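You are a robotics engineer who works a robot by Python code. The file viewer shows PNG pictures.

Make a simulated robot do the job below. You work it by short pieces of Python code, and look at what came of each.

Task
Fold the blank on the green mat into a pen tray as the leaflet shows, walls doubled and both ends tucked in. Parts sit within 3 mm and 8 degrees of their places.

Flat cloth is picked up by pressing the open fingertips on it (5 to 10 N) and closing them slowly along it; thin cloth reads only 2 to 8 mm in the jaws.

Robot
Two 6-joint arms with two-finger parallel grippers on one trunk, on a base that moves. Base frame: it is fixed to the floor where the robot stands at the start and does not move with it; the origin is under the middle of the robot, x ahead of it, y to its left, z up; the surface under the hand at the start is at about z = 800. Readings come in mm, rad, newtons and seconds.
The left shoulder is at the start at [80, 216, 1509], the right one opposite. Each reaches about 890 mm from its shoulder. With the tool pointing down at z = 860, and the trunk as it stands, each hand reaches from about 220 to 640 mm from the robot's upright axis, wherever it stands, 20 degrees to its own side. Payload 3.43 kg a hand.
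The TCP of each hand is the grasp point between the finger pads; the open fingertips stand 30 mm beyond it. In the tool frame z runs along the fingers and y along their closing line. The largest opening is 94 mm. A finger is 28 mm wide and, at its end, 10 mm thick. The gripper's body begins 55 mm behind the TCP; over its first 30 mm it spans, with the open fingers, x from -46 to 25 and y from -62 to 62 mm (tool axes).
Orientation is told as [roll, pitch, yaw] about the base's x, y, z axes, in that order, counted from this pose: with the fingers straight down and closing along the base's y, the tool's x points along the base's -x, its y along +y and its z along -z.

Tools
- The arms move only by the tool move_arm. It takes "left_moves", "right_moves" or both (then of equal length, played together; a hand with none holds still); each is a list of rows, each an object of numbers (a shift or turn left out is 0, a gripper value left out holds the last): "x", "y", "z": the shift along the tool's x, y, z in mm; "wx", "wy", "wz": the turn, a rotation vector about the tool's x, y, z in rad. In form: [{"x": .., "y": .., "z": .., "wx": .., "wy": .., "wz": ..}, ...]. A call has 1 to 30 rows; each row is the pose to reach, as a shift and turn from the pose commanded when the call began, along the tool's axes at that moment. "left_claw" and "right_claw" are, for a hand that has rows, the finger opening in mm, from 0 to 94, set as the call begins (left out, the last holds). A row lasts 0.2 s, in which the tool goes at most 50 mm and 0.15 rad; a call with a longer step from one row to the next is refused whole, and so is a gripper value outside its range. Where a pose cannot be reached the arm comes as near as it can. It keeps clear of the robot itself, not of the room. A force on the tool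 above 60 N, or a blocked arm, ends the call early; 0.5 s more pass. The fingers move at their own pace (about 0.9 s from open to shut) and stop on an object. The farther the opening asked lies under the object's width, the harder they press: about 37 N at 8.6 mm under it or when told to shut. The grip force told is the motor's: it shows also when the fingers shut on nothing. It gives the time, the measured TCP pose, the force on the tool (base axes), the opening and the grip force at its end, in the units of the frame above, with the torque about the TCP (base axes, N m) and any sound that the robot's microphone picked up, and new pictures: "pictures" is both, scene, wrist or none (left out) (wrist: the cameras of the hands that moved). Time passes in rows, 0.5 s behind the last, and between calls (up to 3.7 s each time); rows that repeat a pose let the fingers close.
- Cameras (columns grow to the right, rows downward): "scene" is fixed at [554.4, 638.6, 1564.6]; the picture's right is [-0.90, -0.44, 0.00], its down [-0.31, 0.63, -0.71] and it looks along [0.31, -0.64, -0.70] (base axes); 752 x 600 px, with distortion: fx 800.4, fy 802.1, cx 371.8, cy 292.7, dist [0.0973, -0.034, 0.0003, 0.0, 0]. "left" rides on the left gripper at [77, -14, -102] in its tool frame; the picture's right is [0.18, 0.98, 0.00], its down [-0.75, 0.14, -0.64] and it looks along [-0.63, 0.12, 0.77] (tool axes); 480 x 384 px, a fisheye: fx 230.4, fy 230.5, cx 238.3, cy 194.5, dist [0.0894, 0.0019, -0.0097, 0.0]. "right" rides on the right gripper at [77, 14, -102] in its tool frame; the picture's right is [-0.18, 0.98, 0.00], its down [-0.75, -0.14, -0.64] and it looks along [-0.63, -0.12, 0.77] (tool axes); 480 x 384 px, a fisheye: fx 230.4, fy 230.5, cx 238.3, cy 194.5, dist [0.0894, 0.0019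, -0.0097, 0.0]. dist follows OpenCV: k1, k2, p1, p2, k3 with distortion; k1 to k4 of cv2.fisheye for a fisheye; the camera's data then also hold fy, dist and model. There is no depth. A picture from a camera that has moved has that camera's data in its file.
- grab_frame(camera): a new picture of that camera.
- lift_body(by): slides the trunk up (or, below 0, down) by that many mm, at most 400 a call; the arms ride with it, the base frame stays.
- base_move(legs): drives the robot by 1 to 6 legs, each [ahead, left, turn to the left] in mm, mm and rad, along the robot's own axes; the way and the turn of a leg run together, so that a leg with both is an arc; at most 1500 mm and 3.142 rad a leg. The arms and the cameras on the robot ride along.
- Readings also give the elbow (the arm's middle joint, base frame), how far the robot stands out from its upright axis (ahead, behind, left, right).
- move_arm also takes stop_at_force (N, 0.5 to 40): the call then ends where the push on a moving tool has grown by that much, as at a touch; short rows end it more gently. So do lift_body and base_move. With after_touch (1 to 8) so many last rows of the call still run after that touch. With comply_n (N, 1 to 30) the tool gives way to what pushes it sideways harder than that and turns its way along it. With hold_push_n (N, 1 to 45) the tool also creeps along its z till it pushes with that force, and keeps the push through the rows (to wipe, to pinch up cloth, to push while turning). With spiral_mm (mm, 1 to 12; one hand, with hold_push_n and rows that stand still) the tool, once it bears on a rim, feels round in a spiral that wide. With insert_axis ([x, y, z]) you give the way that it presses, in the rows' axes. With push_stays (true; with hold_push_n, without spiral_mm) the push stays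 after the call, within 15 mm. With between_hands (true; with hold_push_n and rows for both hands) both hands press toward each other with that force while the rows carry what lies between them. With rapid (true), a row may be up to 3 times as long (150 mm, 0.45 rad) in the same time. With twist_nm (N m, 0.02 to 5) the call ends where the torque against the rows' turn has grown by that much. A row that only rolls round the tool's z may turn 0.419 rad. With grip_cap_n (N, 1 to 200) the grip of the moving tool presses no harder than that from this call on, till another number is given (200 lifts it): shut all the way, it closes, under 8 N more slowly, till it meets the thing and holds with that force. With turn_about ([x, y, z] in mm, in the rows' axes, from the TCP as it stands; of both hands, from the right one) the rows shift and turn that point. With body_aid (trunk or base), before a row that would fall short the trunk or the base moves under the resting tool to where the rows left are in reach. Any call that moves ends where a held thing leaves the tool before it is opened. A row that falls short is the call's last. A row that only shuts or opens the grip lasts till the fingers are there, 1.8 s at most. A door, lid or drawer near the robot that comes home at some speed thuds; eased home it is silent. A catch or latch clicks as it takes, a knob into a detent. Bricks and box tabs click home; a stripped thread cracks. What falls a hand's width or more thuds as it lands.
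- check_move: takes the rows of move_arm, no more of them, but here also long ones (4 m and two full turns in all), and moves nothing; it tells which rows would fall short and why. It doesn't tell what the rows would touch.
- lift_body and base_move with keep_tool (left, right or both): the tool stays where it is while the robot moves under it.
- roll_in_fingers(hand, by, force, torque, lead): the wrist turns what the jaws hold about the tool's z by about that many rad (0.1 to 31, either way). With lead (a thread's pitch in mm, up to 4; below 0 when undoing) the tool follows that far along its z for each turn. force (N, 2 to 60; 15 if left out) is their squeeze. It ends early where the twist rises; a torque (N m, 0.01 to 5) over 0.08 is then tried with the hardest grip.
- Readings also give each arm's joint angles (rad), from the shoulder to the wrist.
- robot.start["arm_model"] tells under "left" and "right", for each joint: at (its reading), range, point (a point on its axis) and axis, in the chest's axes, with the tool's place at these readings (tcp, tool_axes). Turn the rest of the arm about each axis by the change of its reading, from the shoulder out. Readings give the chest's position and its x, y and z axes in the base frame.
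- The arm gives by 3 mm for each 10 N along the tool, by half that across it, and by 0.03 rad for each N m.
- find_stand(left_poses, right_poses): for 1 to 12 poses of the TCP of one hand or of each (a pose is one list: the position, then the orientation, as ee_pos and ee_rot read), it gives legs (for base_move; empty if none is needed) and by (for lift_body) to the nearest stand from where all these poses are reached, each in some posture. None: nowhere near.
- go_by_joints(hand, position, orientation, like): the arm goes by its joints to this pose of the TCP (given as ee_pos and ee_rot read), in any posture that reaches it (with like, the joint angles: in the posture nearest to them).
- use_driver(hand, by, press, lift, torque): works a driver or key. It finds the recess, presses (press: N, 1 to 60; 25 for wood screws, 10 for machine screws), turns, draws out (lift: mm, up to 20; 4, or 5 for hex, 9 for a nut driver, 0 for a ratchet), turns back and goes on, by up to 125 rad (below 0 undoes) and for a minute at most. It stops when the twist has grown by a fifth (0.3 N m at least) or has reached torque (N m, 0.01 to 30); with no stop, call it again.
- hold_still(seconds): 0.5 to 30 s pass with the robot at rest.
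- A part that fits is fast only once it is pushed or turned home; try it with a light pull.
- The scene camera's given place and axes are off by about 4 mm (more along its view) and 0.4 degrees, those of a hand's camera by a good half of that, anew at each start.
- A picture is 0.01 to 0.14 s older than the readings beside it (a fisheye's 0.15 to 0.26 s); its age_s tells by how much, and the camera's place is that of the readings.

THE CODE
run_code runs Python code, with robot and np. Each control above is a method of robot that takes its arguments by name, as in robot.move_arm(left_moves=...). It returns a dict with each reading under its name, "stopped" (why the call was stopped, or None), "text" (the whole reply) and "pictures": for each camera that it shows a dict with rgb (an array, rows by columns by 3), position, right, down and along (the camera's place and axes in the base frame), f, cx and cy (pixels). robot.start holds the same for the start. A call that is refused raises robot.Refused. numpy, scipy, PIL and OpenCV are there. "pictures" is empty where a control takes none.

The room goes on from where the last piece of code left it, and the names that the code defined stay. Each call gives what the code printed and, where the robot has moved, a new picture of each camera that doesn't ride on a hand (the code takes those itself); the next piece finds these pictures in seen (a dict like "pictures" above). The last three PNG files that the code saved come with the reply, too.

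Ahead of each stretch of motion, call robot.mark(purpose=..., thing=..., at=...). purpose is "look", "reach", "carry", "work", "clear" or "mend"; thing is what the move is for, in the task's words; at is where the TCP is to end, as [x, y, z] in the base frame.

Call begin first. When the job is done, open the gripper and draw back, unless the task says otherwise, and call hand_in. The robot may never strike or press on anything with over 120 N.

Request:
begin()

```text
The code runs in /workdir/runs/start0.
t: 0.0
left_ee_pos: [509.5, 384.5, 1069.8]
left_ee_rot: [-0.001, 0.0, 0.0]
left_wrist_force: [-0.4, -0.4, 0.2]
left_wrist_torque: [0.02, -0.01, -0.02]
left_grip_width: 94.1
left_grasp_force: 0.0
left_joint angles: [0.375, 0.34, 0.0, 1.649, 0.0, -1.988, -0.375]
left_elbow: [225.6, 274.0, 1180.5]
right_ee_pos: [540.7, -183.6, 1013.2]
right_ee_rot: [0.0, 0.0, 0.0]
right_wrist_force: [0.4, 0.5, -0.4]
right_wrist_torque: [-0.03, 0.02, -0.01]
right_grip_width: 94.0
right_grasp_force: 0.0
right_joint angles: [-0.07, 0.304, 0.0, 1.522, 0.0, -1.826, 0.07]
right_elbow: [224.5, -207.1, 1173.6]
trunk travel left (down, up): [-840.0, 0.0]
robot x, y, heading: [1.8, -2.2, 0.002]
stands out: [586.0, 332.0, 447.0, 304.0]
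chest position: [-0.6, 0.3, 1507.9]
chest axes: [[1.0, 0.0, -0.0002], [0.0, 1.0, 0.0], [0.0002, 0.0, 1.0]]
at 0 s; pictures: scene
```

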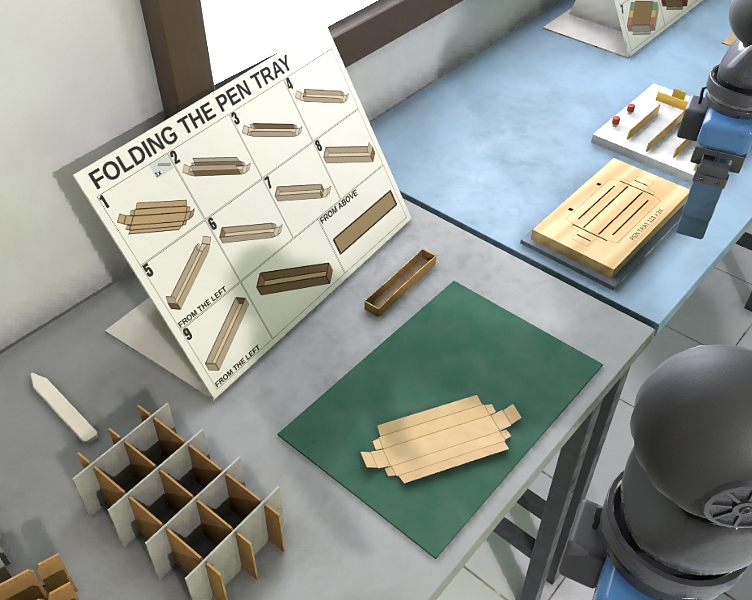

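```python
import numpy as np, cv2
from PIL import Image
print(robot.start.keys())
P={}
for c in ['scene','left','right']:
    r=robot.grab_frame(camera=c)
    p=r['pictures'][c]; P[c]=p
    print(c,{k:v for k,v in p.items() if k!='rgb'})
    Image.fromarray(p['rgb']).save(c+'0.png')
print(robot.start['arm_model'])
im=Image.fromarray(P['scene']['rgb'])
im.crop((60,20,420,410)).resize((1440,1560),Image.LANCZOS).save('leaf.png')
```

```text
dict_keys(['stopped', 'text', 't', 'left_ee_pos', 'left_ee_rot', 'left_wrist_force', 'left_wrist_torque', 'left_grip_width', 'left_grasp_force', 'left_joint angles', 'left_elbow', 'right_ee_pos', 'right_ee_rot', 'right_wrist_force', 'right_wrist_torque', 'right_grip_width', 'right_grasp_force', 'right_joint angles', 'right_elbow', 'trunk travel left (down, up)', 'robot x, y, heading', 'stands out', 'chest position', 'chest axes', 'pictures', 'arm_model'])
scene {'position': array([ 554.4,  638.6, 1564.6]), 'right': array([-0.898, -0.44 ,  0.   ]), 'down': array([-0.3096,  0.6317, -0.7107]), 'along': array([ 0.3127, -0.6382, -0.7035]), 'f': 800.4, 'cx': 371.8, 'cy': 292.7, 'fy': 802.1, 'dist': array([ 0.0973, -0.034 ,  0.0003,  0.    ,  0.    ]), 'model': 'radial', 'age_s': 0.074}
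left {'position': array([ 430.9,  370. , 1171. ]), 'right': array([-1.827e-01,  9.832e-01, -6.000e-04]), 'down': array([0.7539, 0.1404, 0.6418]), 'along': array([ 0.631 ,  0.1169, -0.7669]), 'f': 230.4, 'cx': 238.3, 'cy': 194.5, 'fy': 230.5, 'dist': array([ 0.0894,  0.0019, -0.0097,  0.    ]), 'model': 'fisheye', 'age_s': 0.199}
right {'position': array([ 462.9, -169.1, 1115.4]), 'right': array([0.1846, 0.9828, 0.    ]), 'down': array([ 0.7542, -0.1417,  0.6412]), 'along': array([ 0.6301, -0.1183, -0.7674]), 'f': 230.4, 'cx': 238.3, 'cy': 194.5, 'fy': 230.5, 'dist': array([ 0.0894,  0.0019, -0.0097,  0.    ]), 'model': 'fisheye', 'age_s': 0.248}
{'left': {'at': [0.37577, 0.33982, 0.0, 1.64864, 0.0, -1.98845, -0.37577], 'range': [[-1.8675, 1.8675], [-1.15192, 2.16421], [0.0, 0.0], [0.03491, 2.56563], [-2.86234, 2.86234], [-2.00713, 2.00713], [-3.00197, 3.00197]], 'point': [[79.6, 215.6, 102.1], [79.6, 215.6, 0.2], [113.4, 228.9, -102.3], [224.5, 272.7, -329.1], [324.9, 312.3, -321.7], [508.5, 384.7, -234.1], [508.5, 384.7, -304.1]], 'axis': [[-0.0002, 0.0, 1.0], [0.3669, -0.9302, 0.0], [0.0, 0.0, 0.0], [0.3669, -0.9302, 0.0], [-0.8502, -0.3354, -0.4058], [0.367, -0.9302, 0.0], [-0.0002, -0.0001, 1.0]], 'slides': [False, False, False, False, False, False, False], 'tcp': [508.5, 384.7, -439.1], 'tool_axes': [[-1.0, 0.0, -0.0002], [0.0, 1.0, 0.0001], [0.0002, 0.0001, -1.0]]}, 'right': {'at': [-0.07016, 0.30421, 0.0, 1.52175, 0.0, -1.82614, 0.07016], 'range': [[-1.8675, 1.8675], [-1.15192, 2.16421], [0.0, 0.0], [0.03491, 2.56563], [-2.86234, 2.86234], [-2.00713, 2.00713], [-3.00197, 3.00197]], 'point': [[79.6, -215.7, 102.1], [79.6, -215.7, 0.2], [112.2, -213.4, -103.5], [223.3, -205.6, -334.4], [330.7, -198.1, -344.6], [539.1, -183.4, -290.0], [539.1, -183.4, -360.0]], 'axis':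 [[0.0002, 0.0, -1.0], [0.07, -0.9975, 0.0], [0.0, 0.0, 0.0], [0.07, -0.9975, 0.0], [0.9652, 0.0677, 0.2527], [0.07, -0.9975, 0.0], [0.0002, 0.0, -1.0]], 'slides': [False, False, False, False, False, False, False], 'tcp': [539.1, -183.4, -495.0], 'tool_axes': [[-1.0, 0.0, -0.0002], [0.0, 1.0, 0.0], [0.0002, 0.0, -1.0]]}}
at 0 s; pictures: left0.png, right0.png, leaf.png
```

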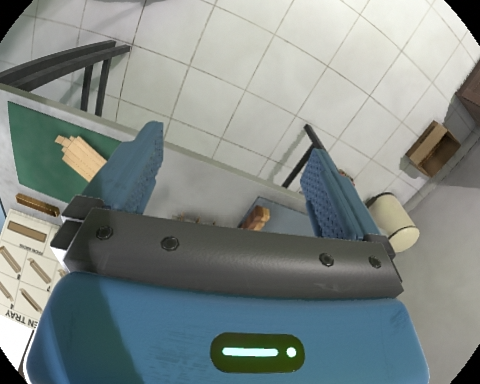

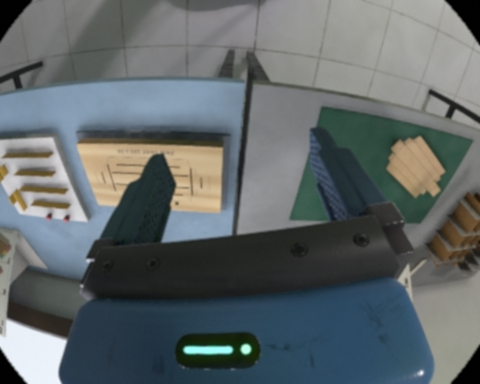

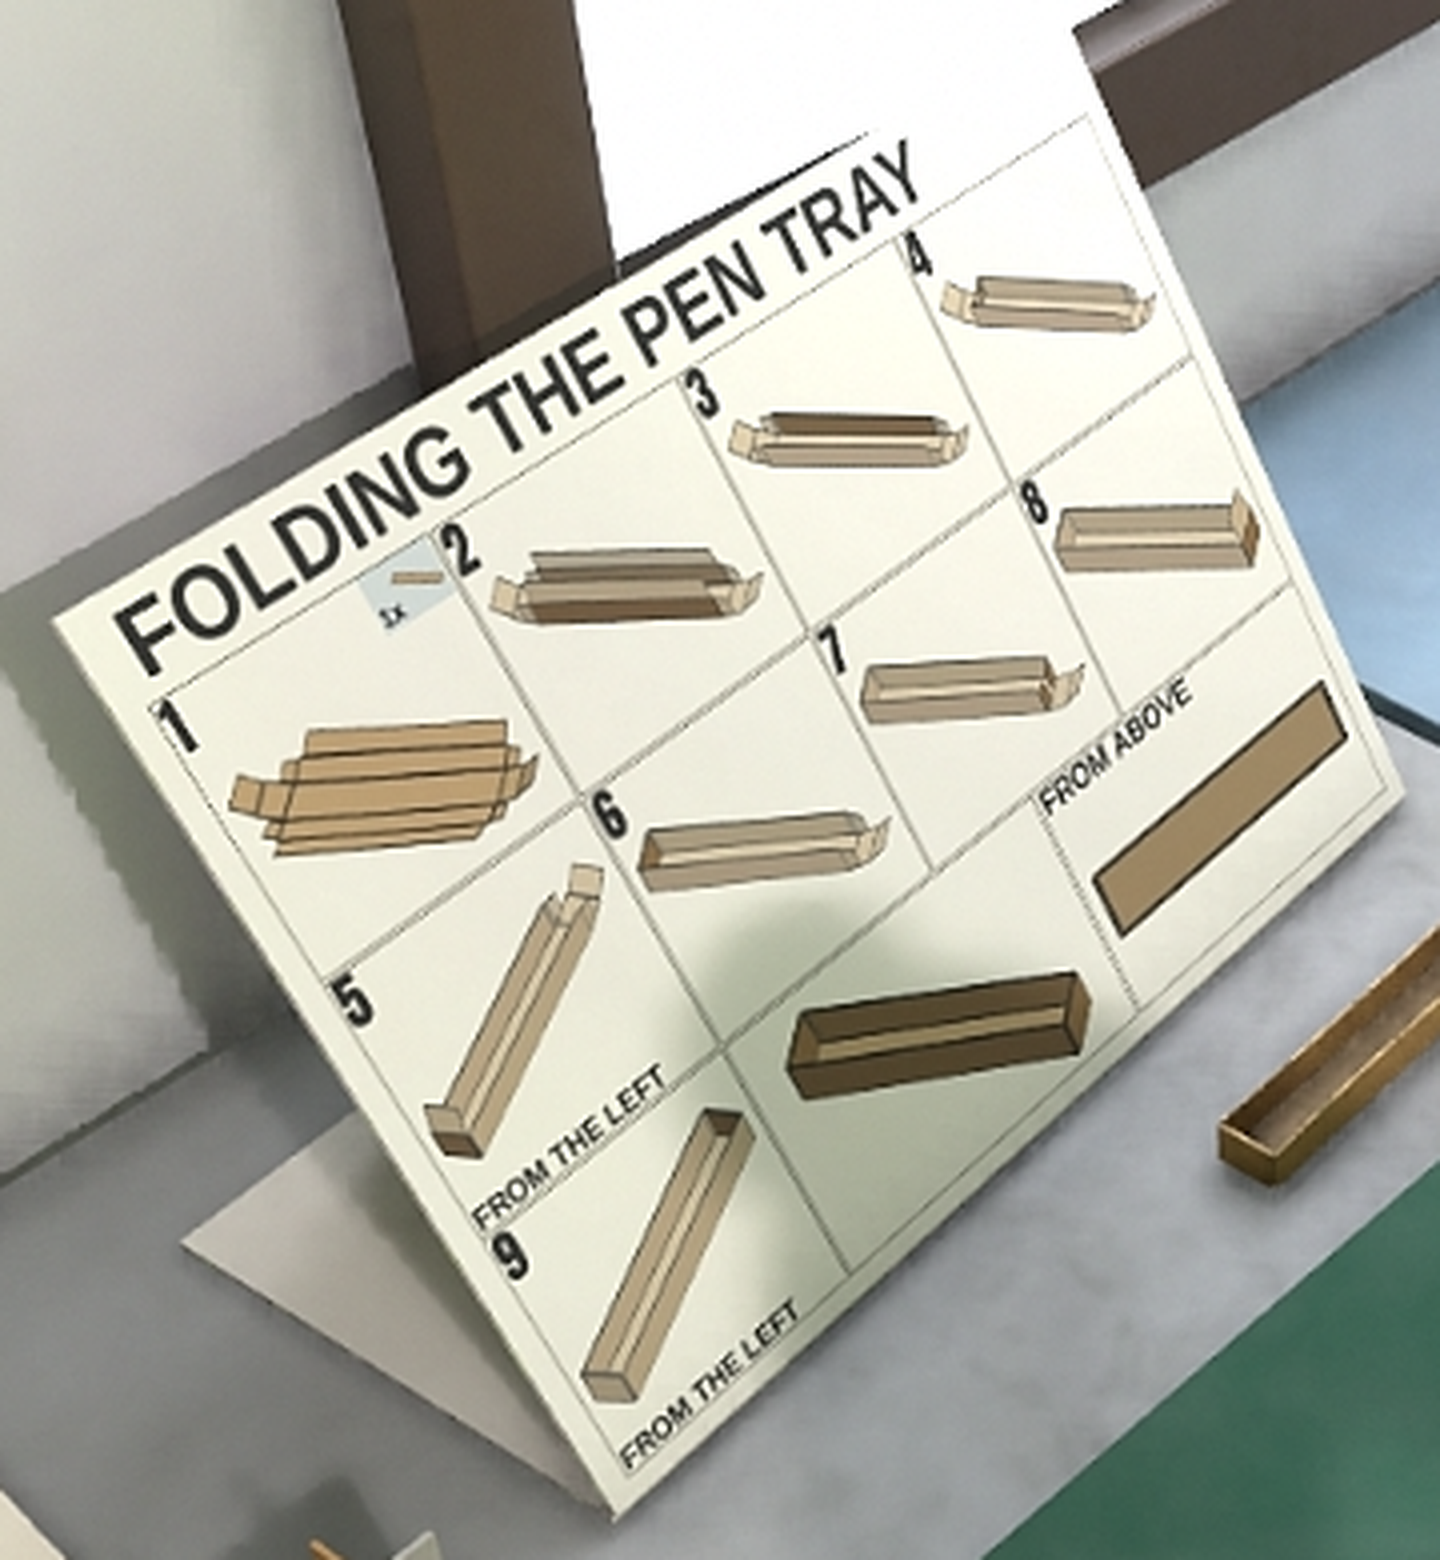

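```python
def grab(c,n=1):
    acc=None
    for i in range(n):
        p=robot.grab_frame(camera=c)['pictures'][c]
        acc=p['rgb'].astype(float) if acc is None else acc+p['rgb']
    p=dict(p); p['rgb']=np.clip(acc/n+0.5,0,255).astype(np.uint8); return p
def Kof(p): return np.array([[p['f'],0,p['cx']],[0,p.get('fy',p['f']),p['cy']],[0,0,1.]])
def Rof(p): return np.array([p['right'],p['down'],p['along']],float)
def proj(p,X):
    X=np.asarray(X,float); sh=X.shape[:-1]
    Xc=(X.reshape(-1,3)-p['position'])@Rof(p).T
    d=p['dist']
    if p['model']=='fisheye':
        r=np.hypot(Xc[:,0],Xc[:,1]); th=np.arctan2(r,Xc[:,2])
        td=th*(1+d[0]*th**2+d[1]*th**4+d[2]*th**6+d[3]*th**8)
        s=td/np.maximum(r,1e-9); x=Xc[:,0]*s; y=Xc[:,1]*s
    else:
        a=Xc[:,0]/Xc[:,2]; b=Xc[:,1]/Xc[:,2]; r2=a*a+b*b
        k=1+d[0]*r2+d[1]*r2**2+d[4]*r2**3
        x=a*k+2*d[2]*a*b+d[3]*(r2+2*a*a); y=b*k+d[2]*(r2+2*b*b)+2*d[3]*a*b
    return np.stack([p['f']*x+p['cx'],p['fy']*y+p['cy']],-1).reshape(sh+(2,))
def ray(p,uv):
    uv=np.asarray(uv,float).reshape(-1,1,2)
    if p['model']=='fisheye':
        d=p['dist']; x=(uv[:,0,0]-p['cx'])/p['f']; y=(uv[:,0,1]-p['cy'])/p['fy']; td=np.hypot(x,y); th=td.copy()
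        for i in range(20):
            f=th*(1+d[0]*th**2+d[1]*th**4+d[2]*th**6)-td; df=1+3*d[0]*th**2+5*d[1]*th**4+7*d[2]*th**6; th-=f/df
        v=np.stack([x/td*np.sin(th),y/td*np.sin(th),np.cos(th)],-1)
    else:
        n=cv2.undistortPoints(uv,Kof(p),np.array(p['dist']))[:,0]
        v=np.c_[n,np.ones(len(n))]
    v=v@Rof(p); return v/np.linalg.norm(v,axis=1,keepdims=True)
def onz(p,uv,z):
    v=ray(p,uv); t=(z-p['position'][2])/v[:,2]; return p['position']+v*t[:,None]
def ortho(p,c,z,half,s,ang=0):
    # view from above: image right = direction ang , image up = ang+90
    hx,hy=half if hasattr(half,'__len__') else (half,half)
    us=np.arange(-hx*s,hx*s)/s; vs=np.arange(-hy*s,hy*s)/s
    U,V=np.meshgrid(us,-vs)
    e1=np.array([np.cos(ang),np.sin(ang)]); e2=np.array([-e1[1],e1[0]])
    X=np.stack([c[0]+U*e1[0]+V*e2[0],c[1]+U*e1[1]+V*e2[1],np.full_like(U,z)],-1)
    m=proj(p,X).astype(np.float32)
    return cv2.remap(p['rgb'],m[...,0],m[...,1],cv2.INTER_CUBIC)
def crop(p,box,s,name):
    im=Image.fromarray(p['rgb'] if isinstance(p,dict) else p).crop(box)
    im=im.resize((int(im.width*s),int(im.height*s)),Image.BICUBIC); im.save(name); return im
S0=grab('scene',16)
src=np.float32([[73,175],[328,27],[411,219],[213,399]])
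dst=np.float32([[0,0],[1800,0],[1800,1300],[0,1300]])
H=cv2.getPerspectiveTransform(src,dst)
Image.fromarray(cv2.warpPerspective(S0['rgb'],H,(1800,1300),flags=cv2.INTER_CUBIC)).save('leaf.png')
crop(S0,(345,380,535,500),8,'blank.png')
print(onz(S0,[[440,440],[278,435],[456,281],[602,363],[435,557],[400,285]],800))
c=onz(S0,[[440,440]],800)[0]
Image.fromarray(ortho(S0,c,800,300,2)).save('top.png')
```

```text
[[ 719.39896308  124.8776604   800.        ]
 [ 889.00302852  200.24357589  800.        ]
 [ 800.22098133 -126.55307698  800.        ]
 [ 584.0642689   -69.60122918  800.        ]
 [ 670.18655146  257.07007341  800.        ]
 [ 866.12904326  -85.48714657  800.        ]]
at 0 s; pictures: leaf.png, blank.png, top.png
```

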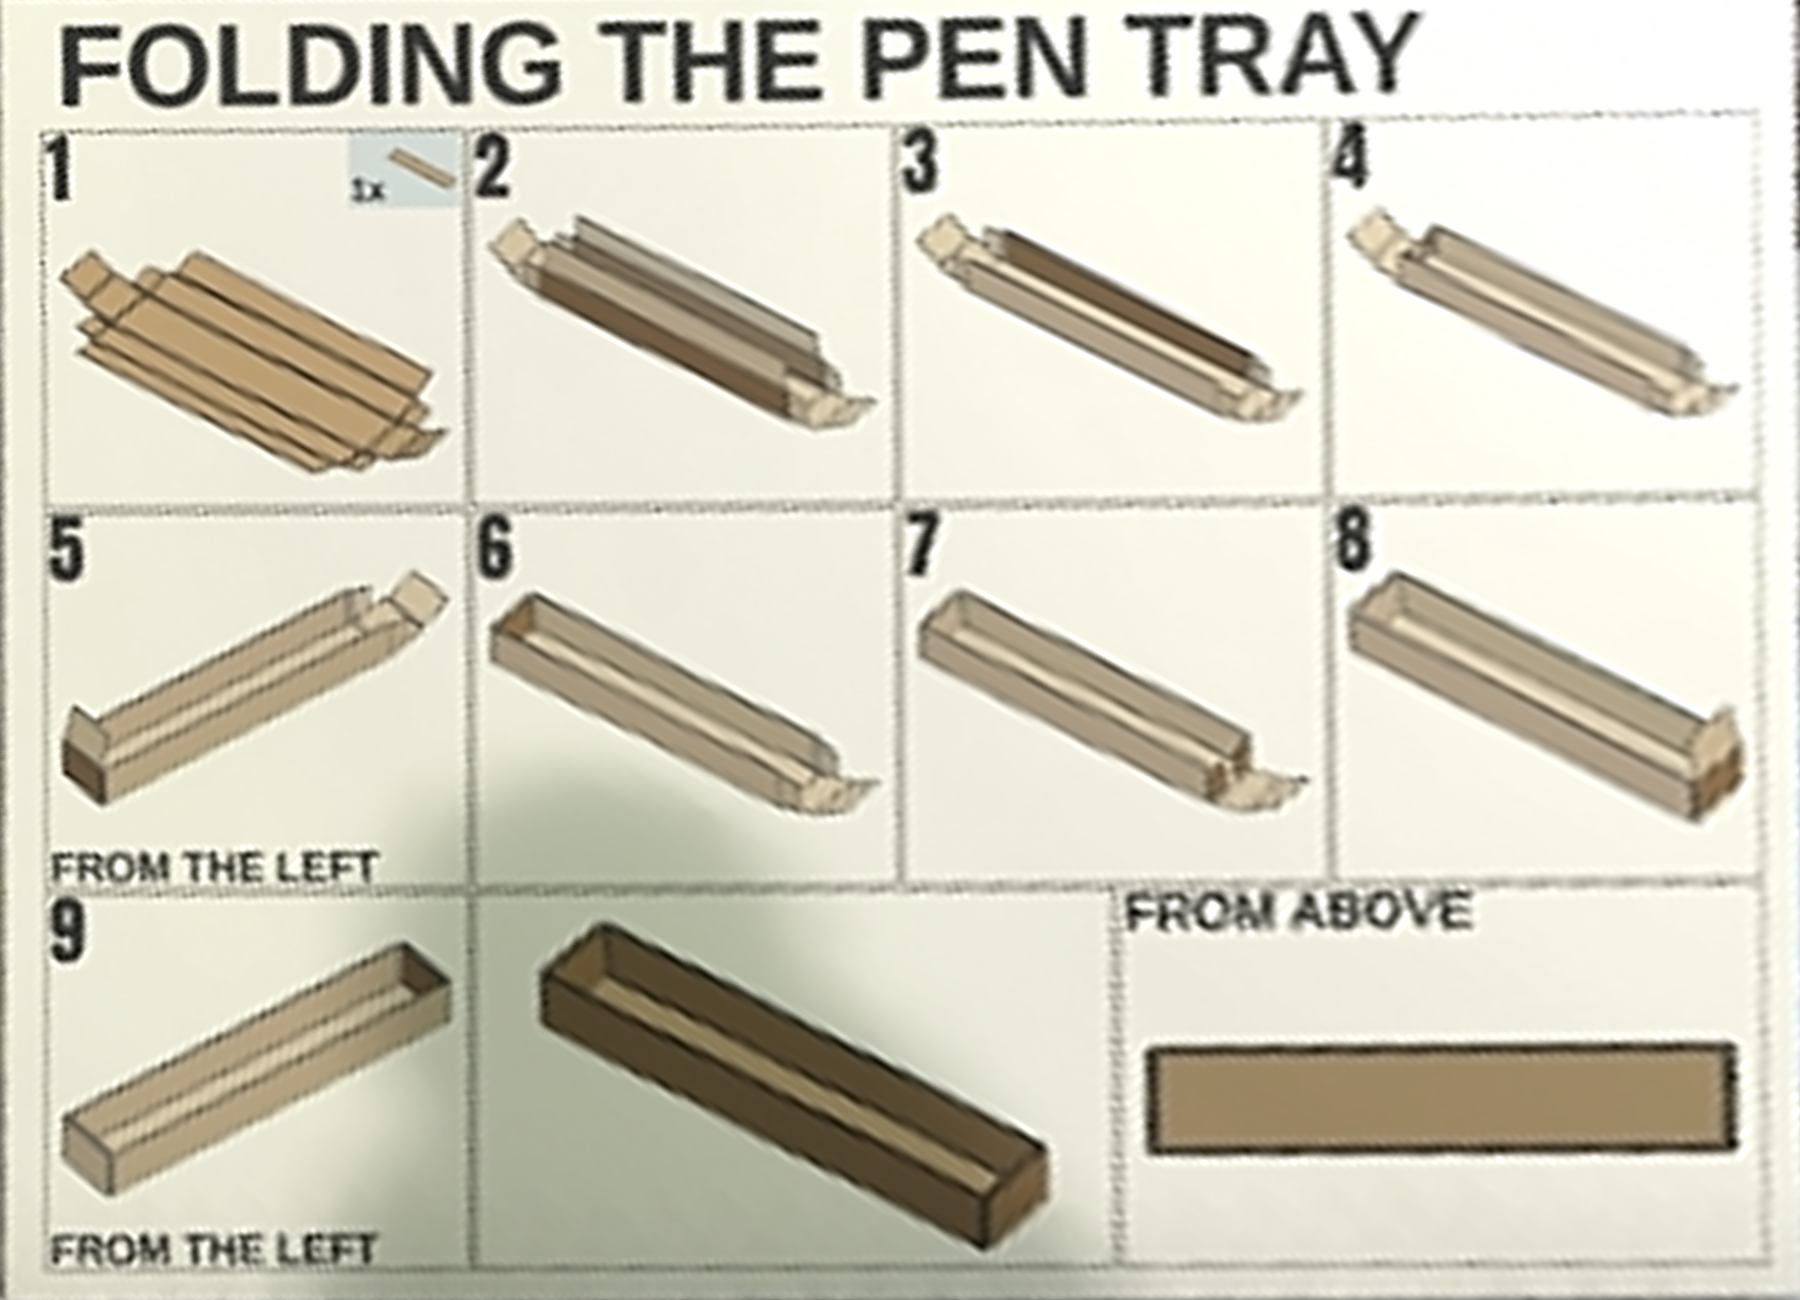

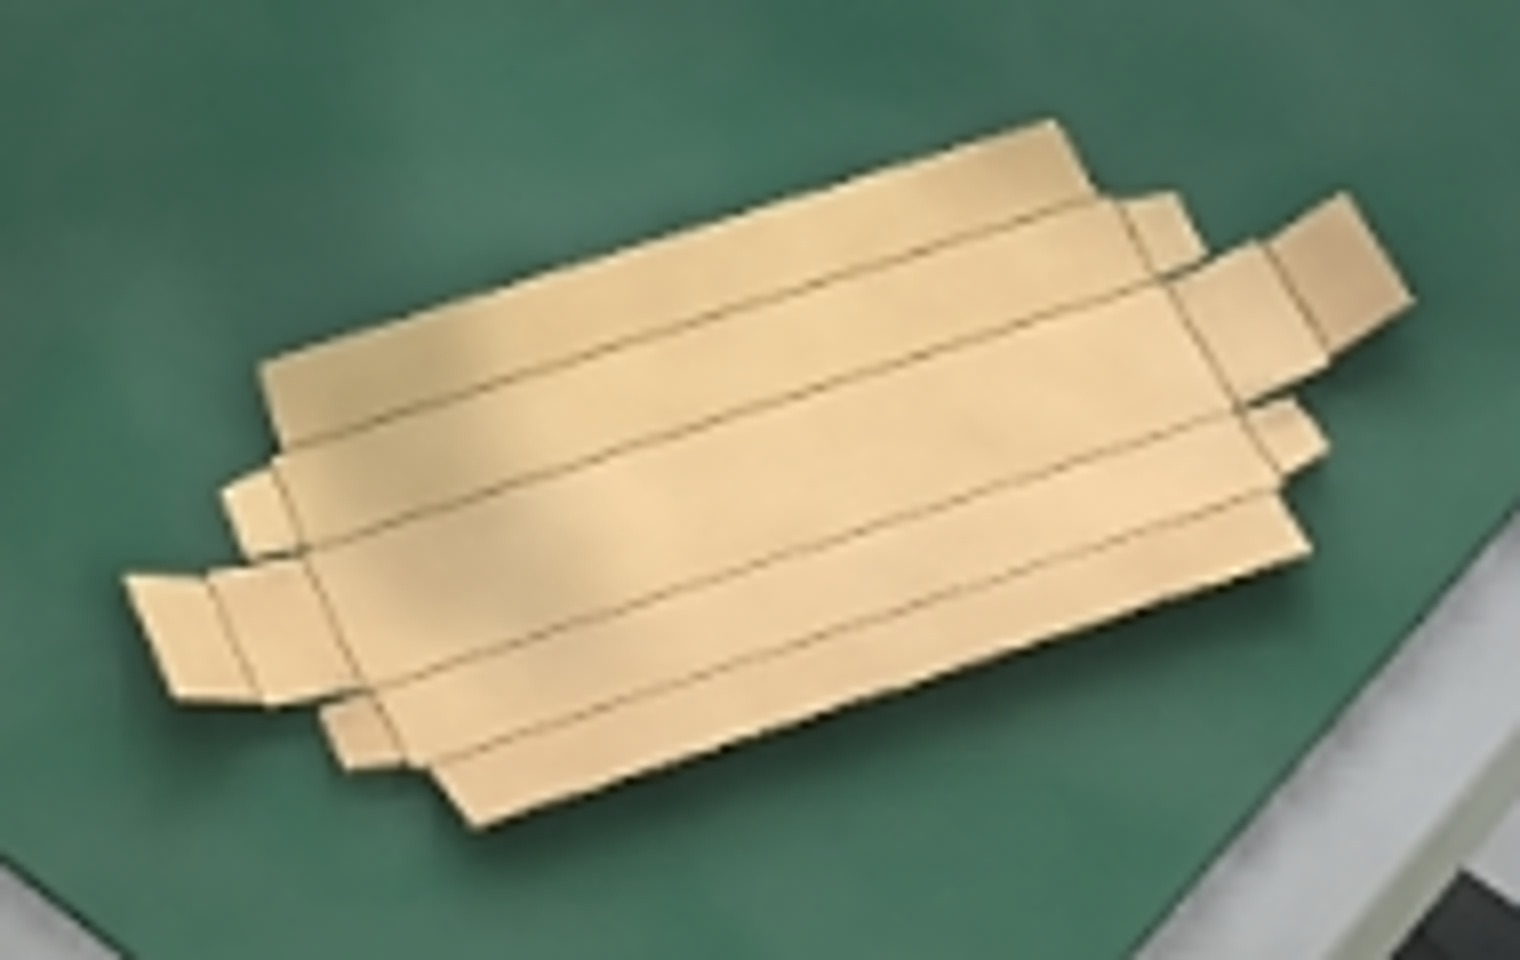

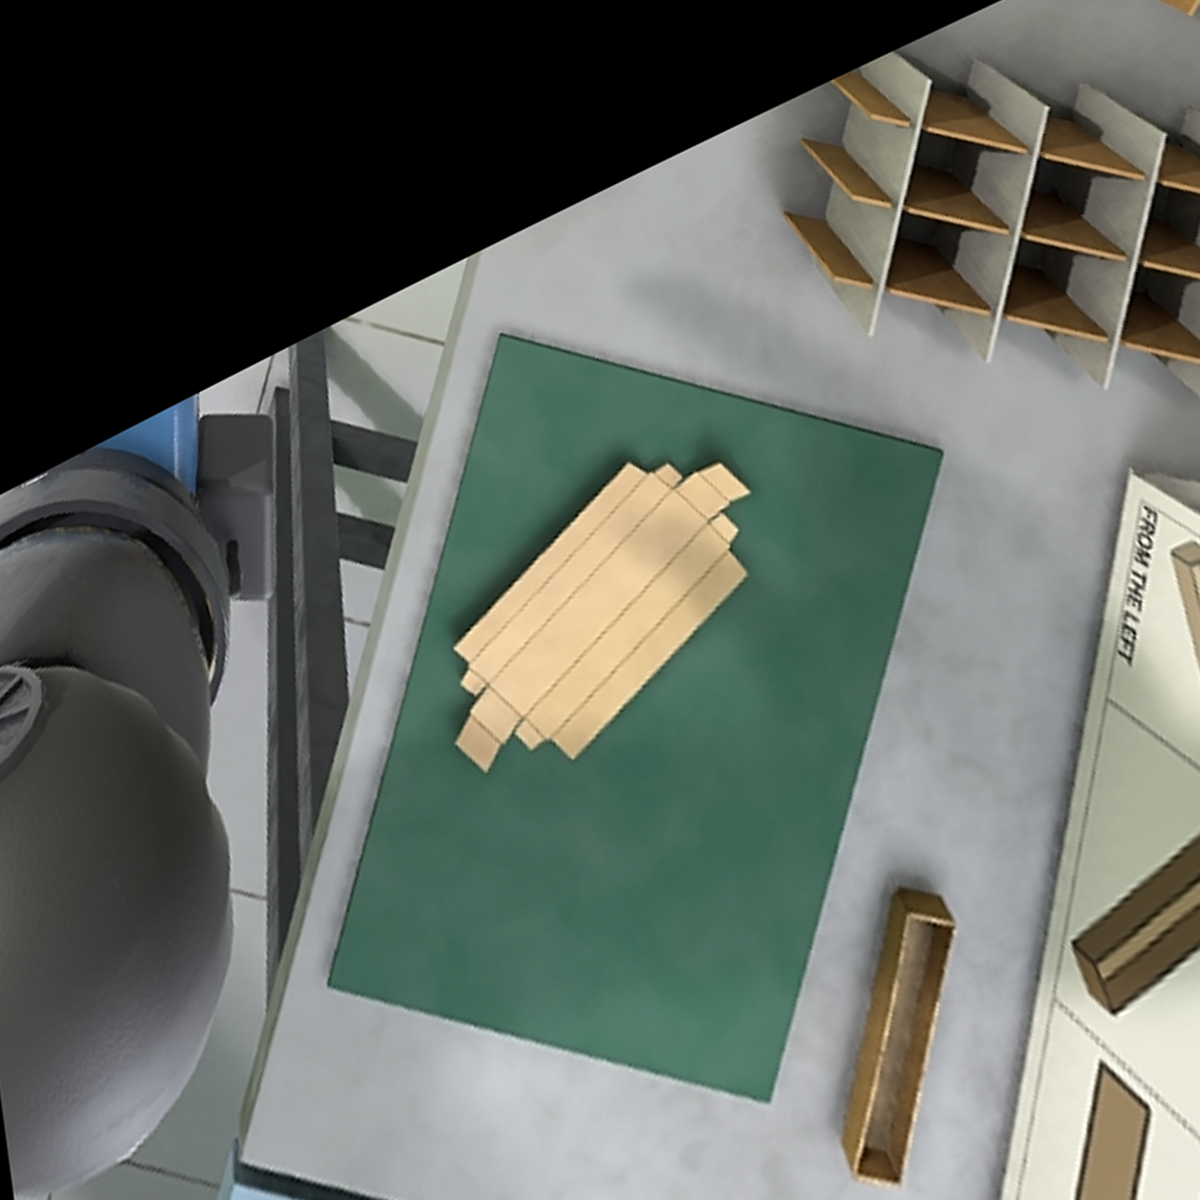

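```python
big=cv2.warpPerspective(S0['rgb'],np.diag([2,2,1.])@H,(3600,2600),flags=cv2.INTER_LANCZOS4)
crop(S0,(110,140,260,250),10,'a.png')
crop(S0,(235,75,385,215),10,'b.png')
crop(S0,(355,240,445,325),12,'c.png')
```

```text
at 0 s; pictures: a.png, b.png, c.png
```

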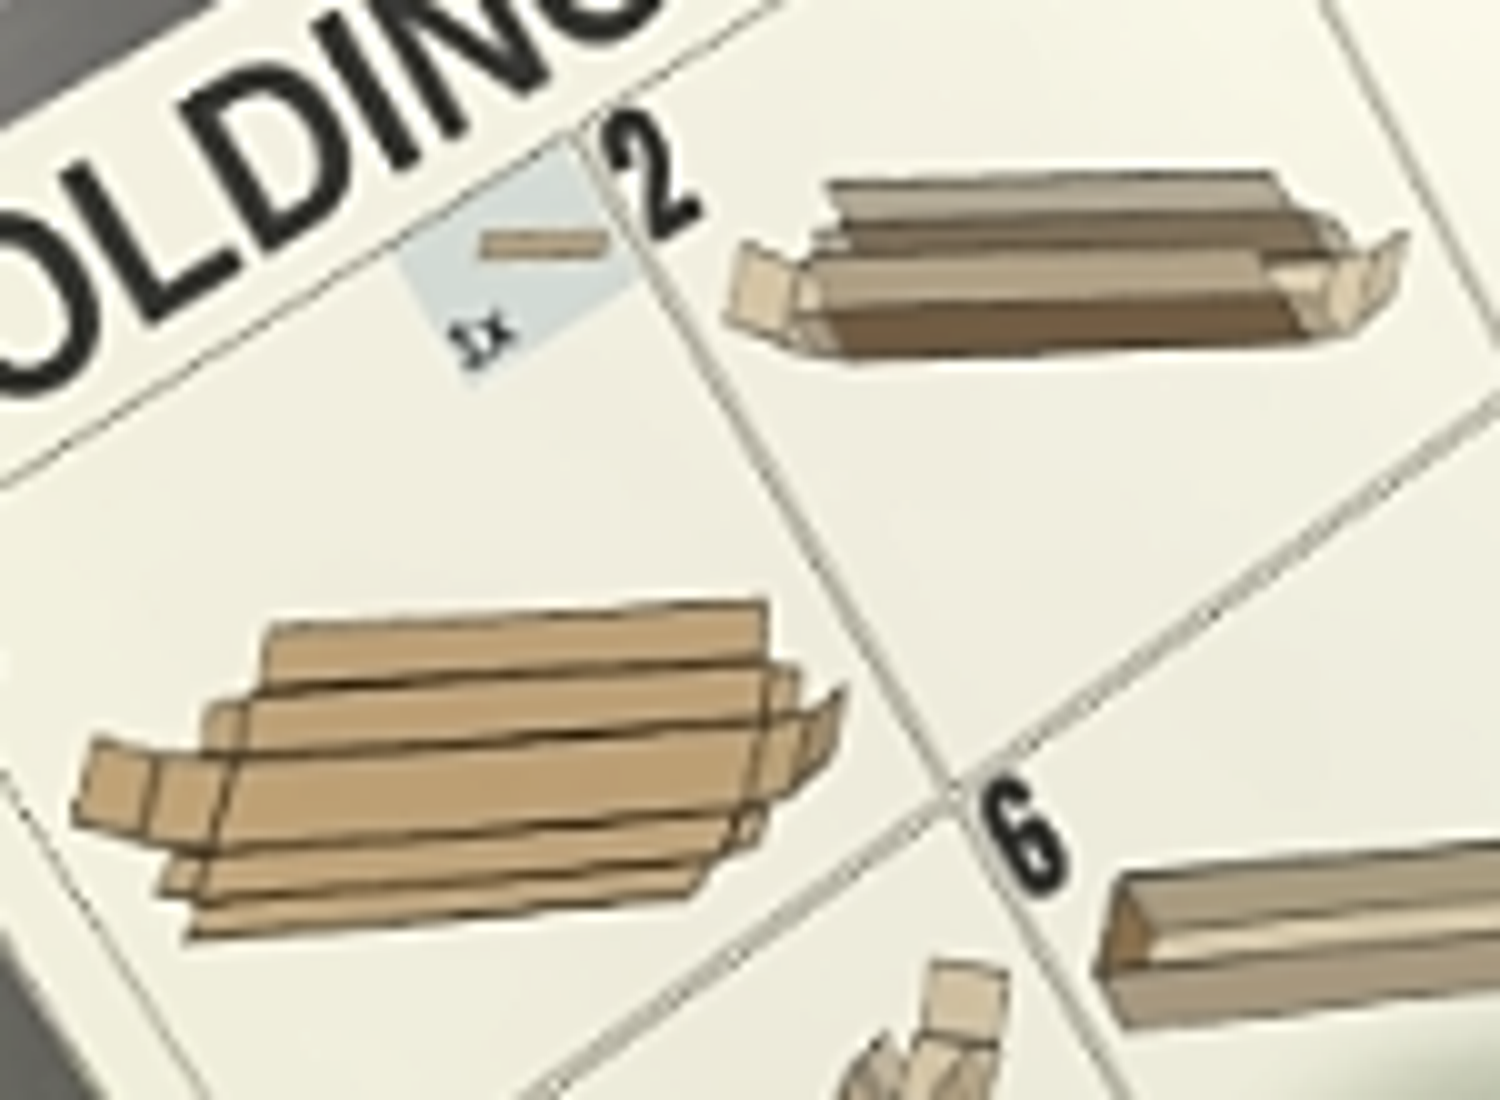

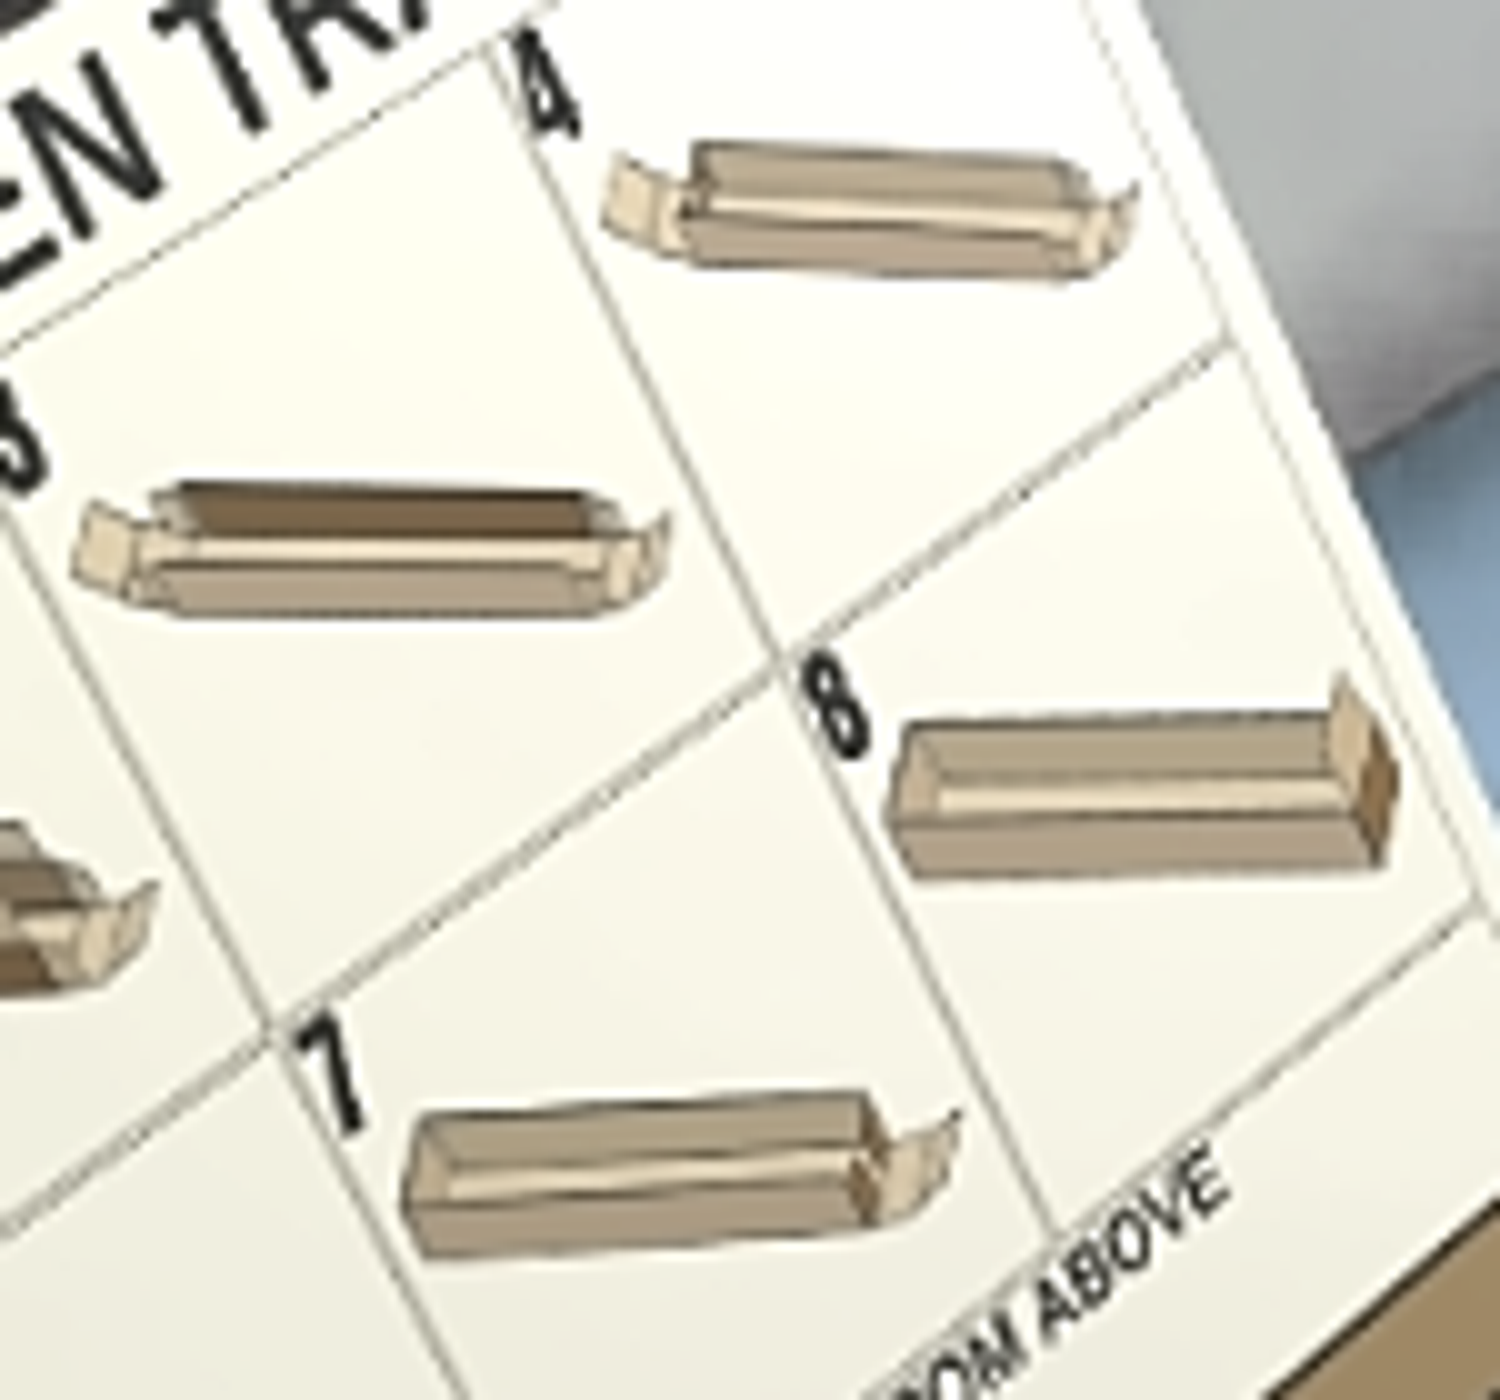

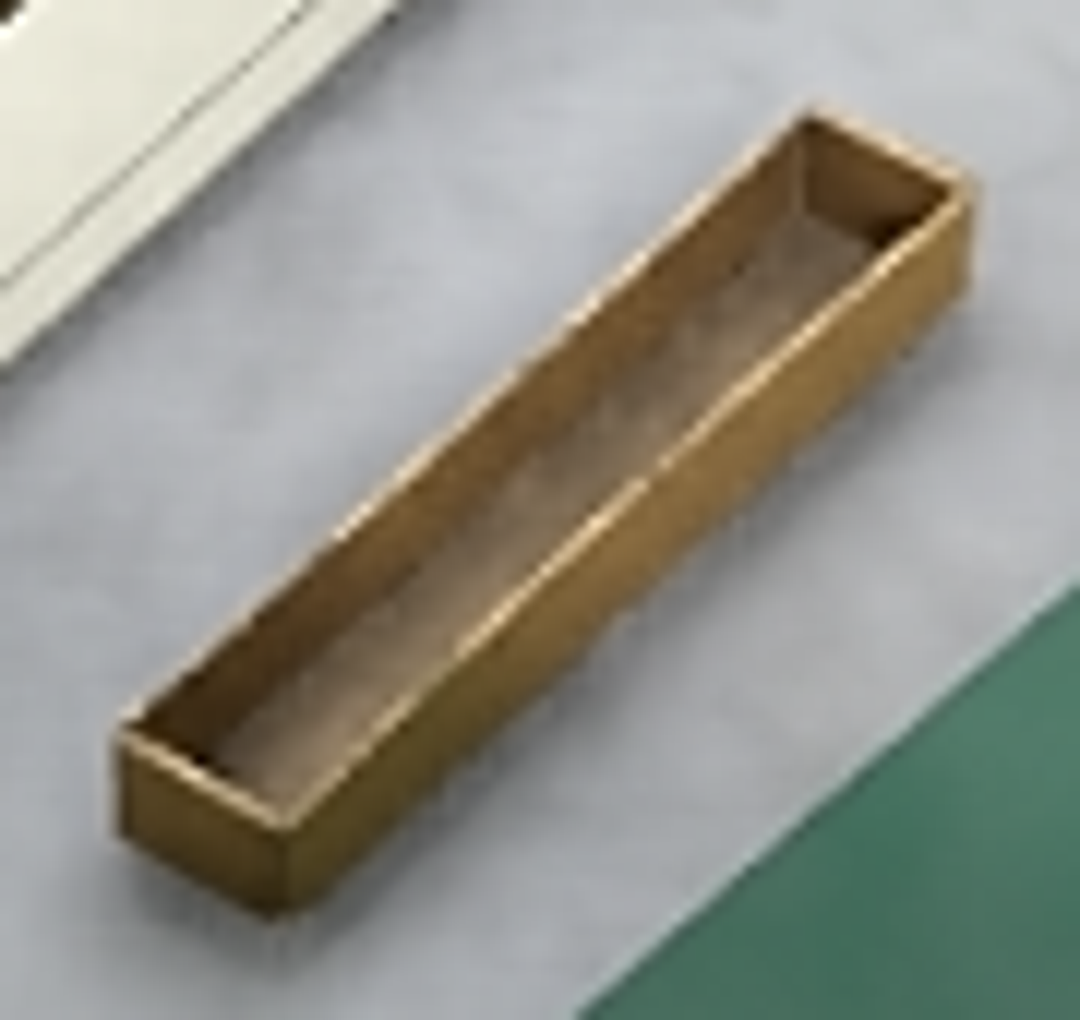

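```python
from scipy.optimize import least_squares
from scipy.spatial.transform import Rotation as Rot
np.set_printoptions(precision=2,suppress=True,linewidth=160)
L0=grab('left',12); R0=grab('right',12)
crop(S0,(530,150,700,285),8,'a.png')
crop(L0,(0,85,140,225),8,'b.png')
crop(R0,(280,90,480,240),7,'c.png')
def px(u,v): return [345+(u+.5)/8-.5,380+(v+.5)/8-.5]
# blank frame: u along length (toward left/far end), v = left of u (toward the robot / near side)
def panels(d,a):
    L,W,Hh,Hi,He,Hei,E=d['L'],d['W'],d['H'],d['Hi'],d['He'],d['Hei'],d['E']
    out={'floor':np.array([[L/2,-W/2,0],[-L/2,-W/2,0],[-L/2,W/2,0],[L/2,W/2,0]])}
    for s,n in((1,'N'),(-1,'F')):
        t=a['w'+n]; t2=t+a['i'+n]
        b=np.array([0,s*W/2,0]); e=np.array([0,s*np.cos(t),np.sin(t)]); nn=np.array([0,-s*np.sin(t),np.cos(t)]); e2=np.array([0,s*np.cos(t2),np.sin(t2)]); ux=np.array([1.,0,0])
        out['w'+n]=np.array([b+ux*L/2,b-ux*L/2,b-ux*L/2+e*Hh,b+ux*L/2+e*Hh])
        l=L/2-d['g']; tp=b+e*Hh
        out['i'+n]=np.array([tp+ux*l,tp-ux*l,tp-ux*l+e2*Hi,tp+ux*l+e2*Hi])
        for q,m in((1,'A'),(-1,'B')):
            te=a['e'+n+m]; ee=q*ux*np.cos(te)+nn*np.sin(te); o=b+q*ux*L/2
            out['e'+n+m]=np.array([o+e*d['e0'],o+e*(Hh-d['e1']),o+e*(Hh-d['e1'])+ee*E,o+e*d['e0']+ee*E])
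    for q,m in((1,'A'),(-1,'B')):
        t=a['w'+m]; t2=t+a['i'+m]; b=np.array([q*L/2,0,0]); e=np.array([q*np.cos(t),0,np.sin(t)]); e2=np.array([q*np.cos(t2),0,np.sin(t2)]); vy=np.array([0,1.,0])
        w=W/2; out['w'+m]=np.array([b-vy*w,b+vy*w,b+vy*w+e*He,b-vy*w+e*He])
        w=W/2-d['g2']; tp=b+e*He; out['i'+m]=np.array([tp-vy*w,tp+vy*w,tp+vy*w+e2*Hei,tp-vy*w+e2*Hei])
    return out
def toW(pose,X):
    c,s=np.cos(pose[3]),np.sin(pose[3]); return np.asarray(X,float)@np.array([[c,s,0],[-s,c,0],[0,0,1]])+np.array(pose[:3])
def toB(pose,X):
    c,s=np.cos(pose[3]),np.sin(pose[3]); return (np.asarray(X,float)-np.array(pose[:3]))@np.array([[c,s,0],[-s,c,0],[0,0,1]]).T
obs=[('floor',0,305,553),('floor',1,1163,277),('floor',2,1240,406),('floor',3,367,690),
('wF',3,272,456),('wF',2,1115,197),('iF',3,258,368),('iF',2,1053,118),('iF',0,285,450),('iF',1,1095,197),
('wN',3,413,767),('wN',2,1287,483),('iN',3,476,830),('iN',2,1313,549),('iN',0,430,765),('iN',1,1275,490),
('wA',3,205,573),('wA',2,265,708),('iA',3,122,574),('iA',2,174,697),
('wB',3,1257,238),('wB',2,1333,358),('iB',3,1343,190),('iB',2,1416,298),
('eFA',2,219,490),('eFA',3,248,558),('eFB',2,1175,192),('eFB',3,1207,255),('eNA',3,318,710),('eNA',2,347,772),('eNB',3,1295,397),('eNB',2,1331,447)]
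def unpack(x,z):
    d=dict(L=x[3],W=x[4],H=x[5],Hi=x[6],He=x[7],Hei=x[8],E=x[9],g=x[10],g2=x[11],e0=x[12],e1=x[13])
    a=dict(wN=x[14],wF=x[15],iN=x[16],iF=x[17],wA=x[18],wB=x[19],iA=x[20],iB=x[21],eNA=x[22],eNB=x[22],eFA=x[22],eFB=x[22])
    return [x[0],x[1],z,x[2]],d,a
def res(x,z):
    pose,d,a=unpack(x,z); pn=panels(d,a)
    return np.concatenate([proj(S0,toW(pose,pn[n][i]))-px(u,v) for n,i,u,v in obs])
x0=np.array([719,125,0.83,135,25,18,17,18,17,10,2,1,1,1]+[.2]*9)
for z in (800,):
    s=least_squares(res,x0,args=(z,)); pose,d,a=unpack(s.x,z)
    print(np.array(pose),{k:round(v,1) for k,v in d.items()},{k:round(np.degrees(v),1) for k,v in a.items()},np.std(s.fun))
```

```text
[718.24 123.21 800.     0.82] {'L': np.float64(134.3), 'W': np.float64(23.6), 'H': np.float64(15.9), 'Hi': np.float64(13.8), 'He': np.float64(15.7), 'Hei': np.float64(14.7), 'E': np.float64(8.3), 'g': np.float64(3.2), 'g2': np.float64(1.3), 'e0': np.float64(1.7), 'e1': np.float64(3.0)} {'wN': np.float64(8.8), 'wF': np.float64(5.7), 'iN': np.float64(5.7), 'iF': np.float64(4.7), 'wA': np.float64(11.5), 'wB': np.float64(13.3), 'iA': np.float64(19.1), 'iB': np.float64(16.5), 'eNA': np.float64(3.0), 'eNB': np.float64(3.0), 'eFA': np.float64(3.0), 'eFB': np.float64(3.0)} 0.2685129450391903
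at 0 s; pictures: a.png, b.png, c.png
```

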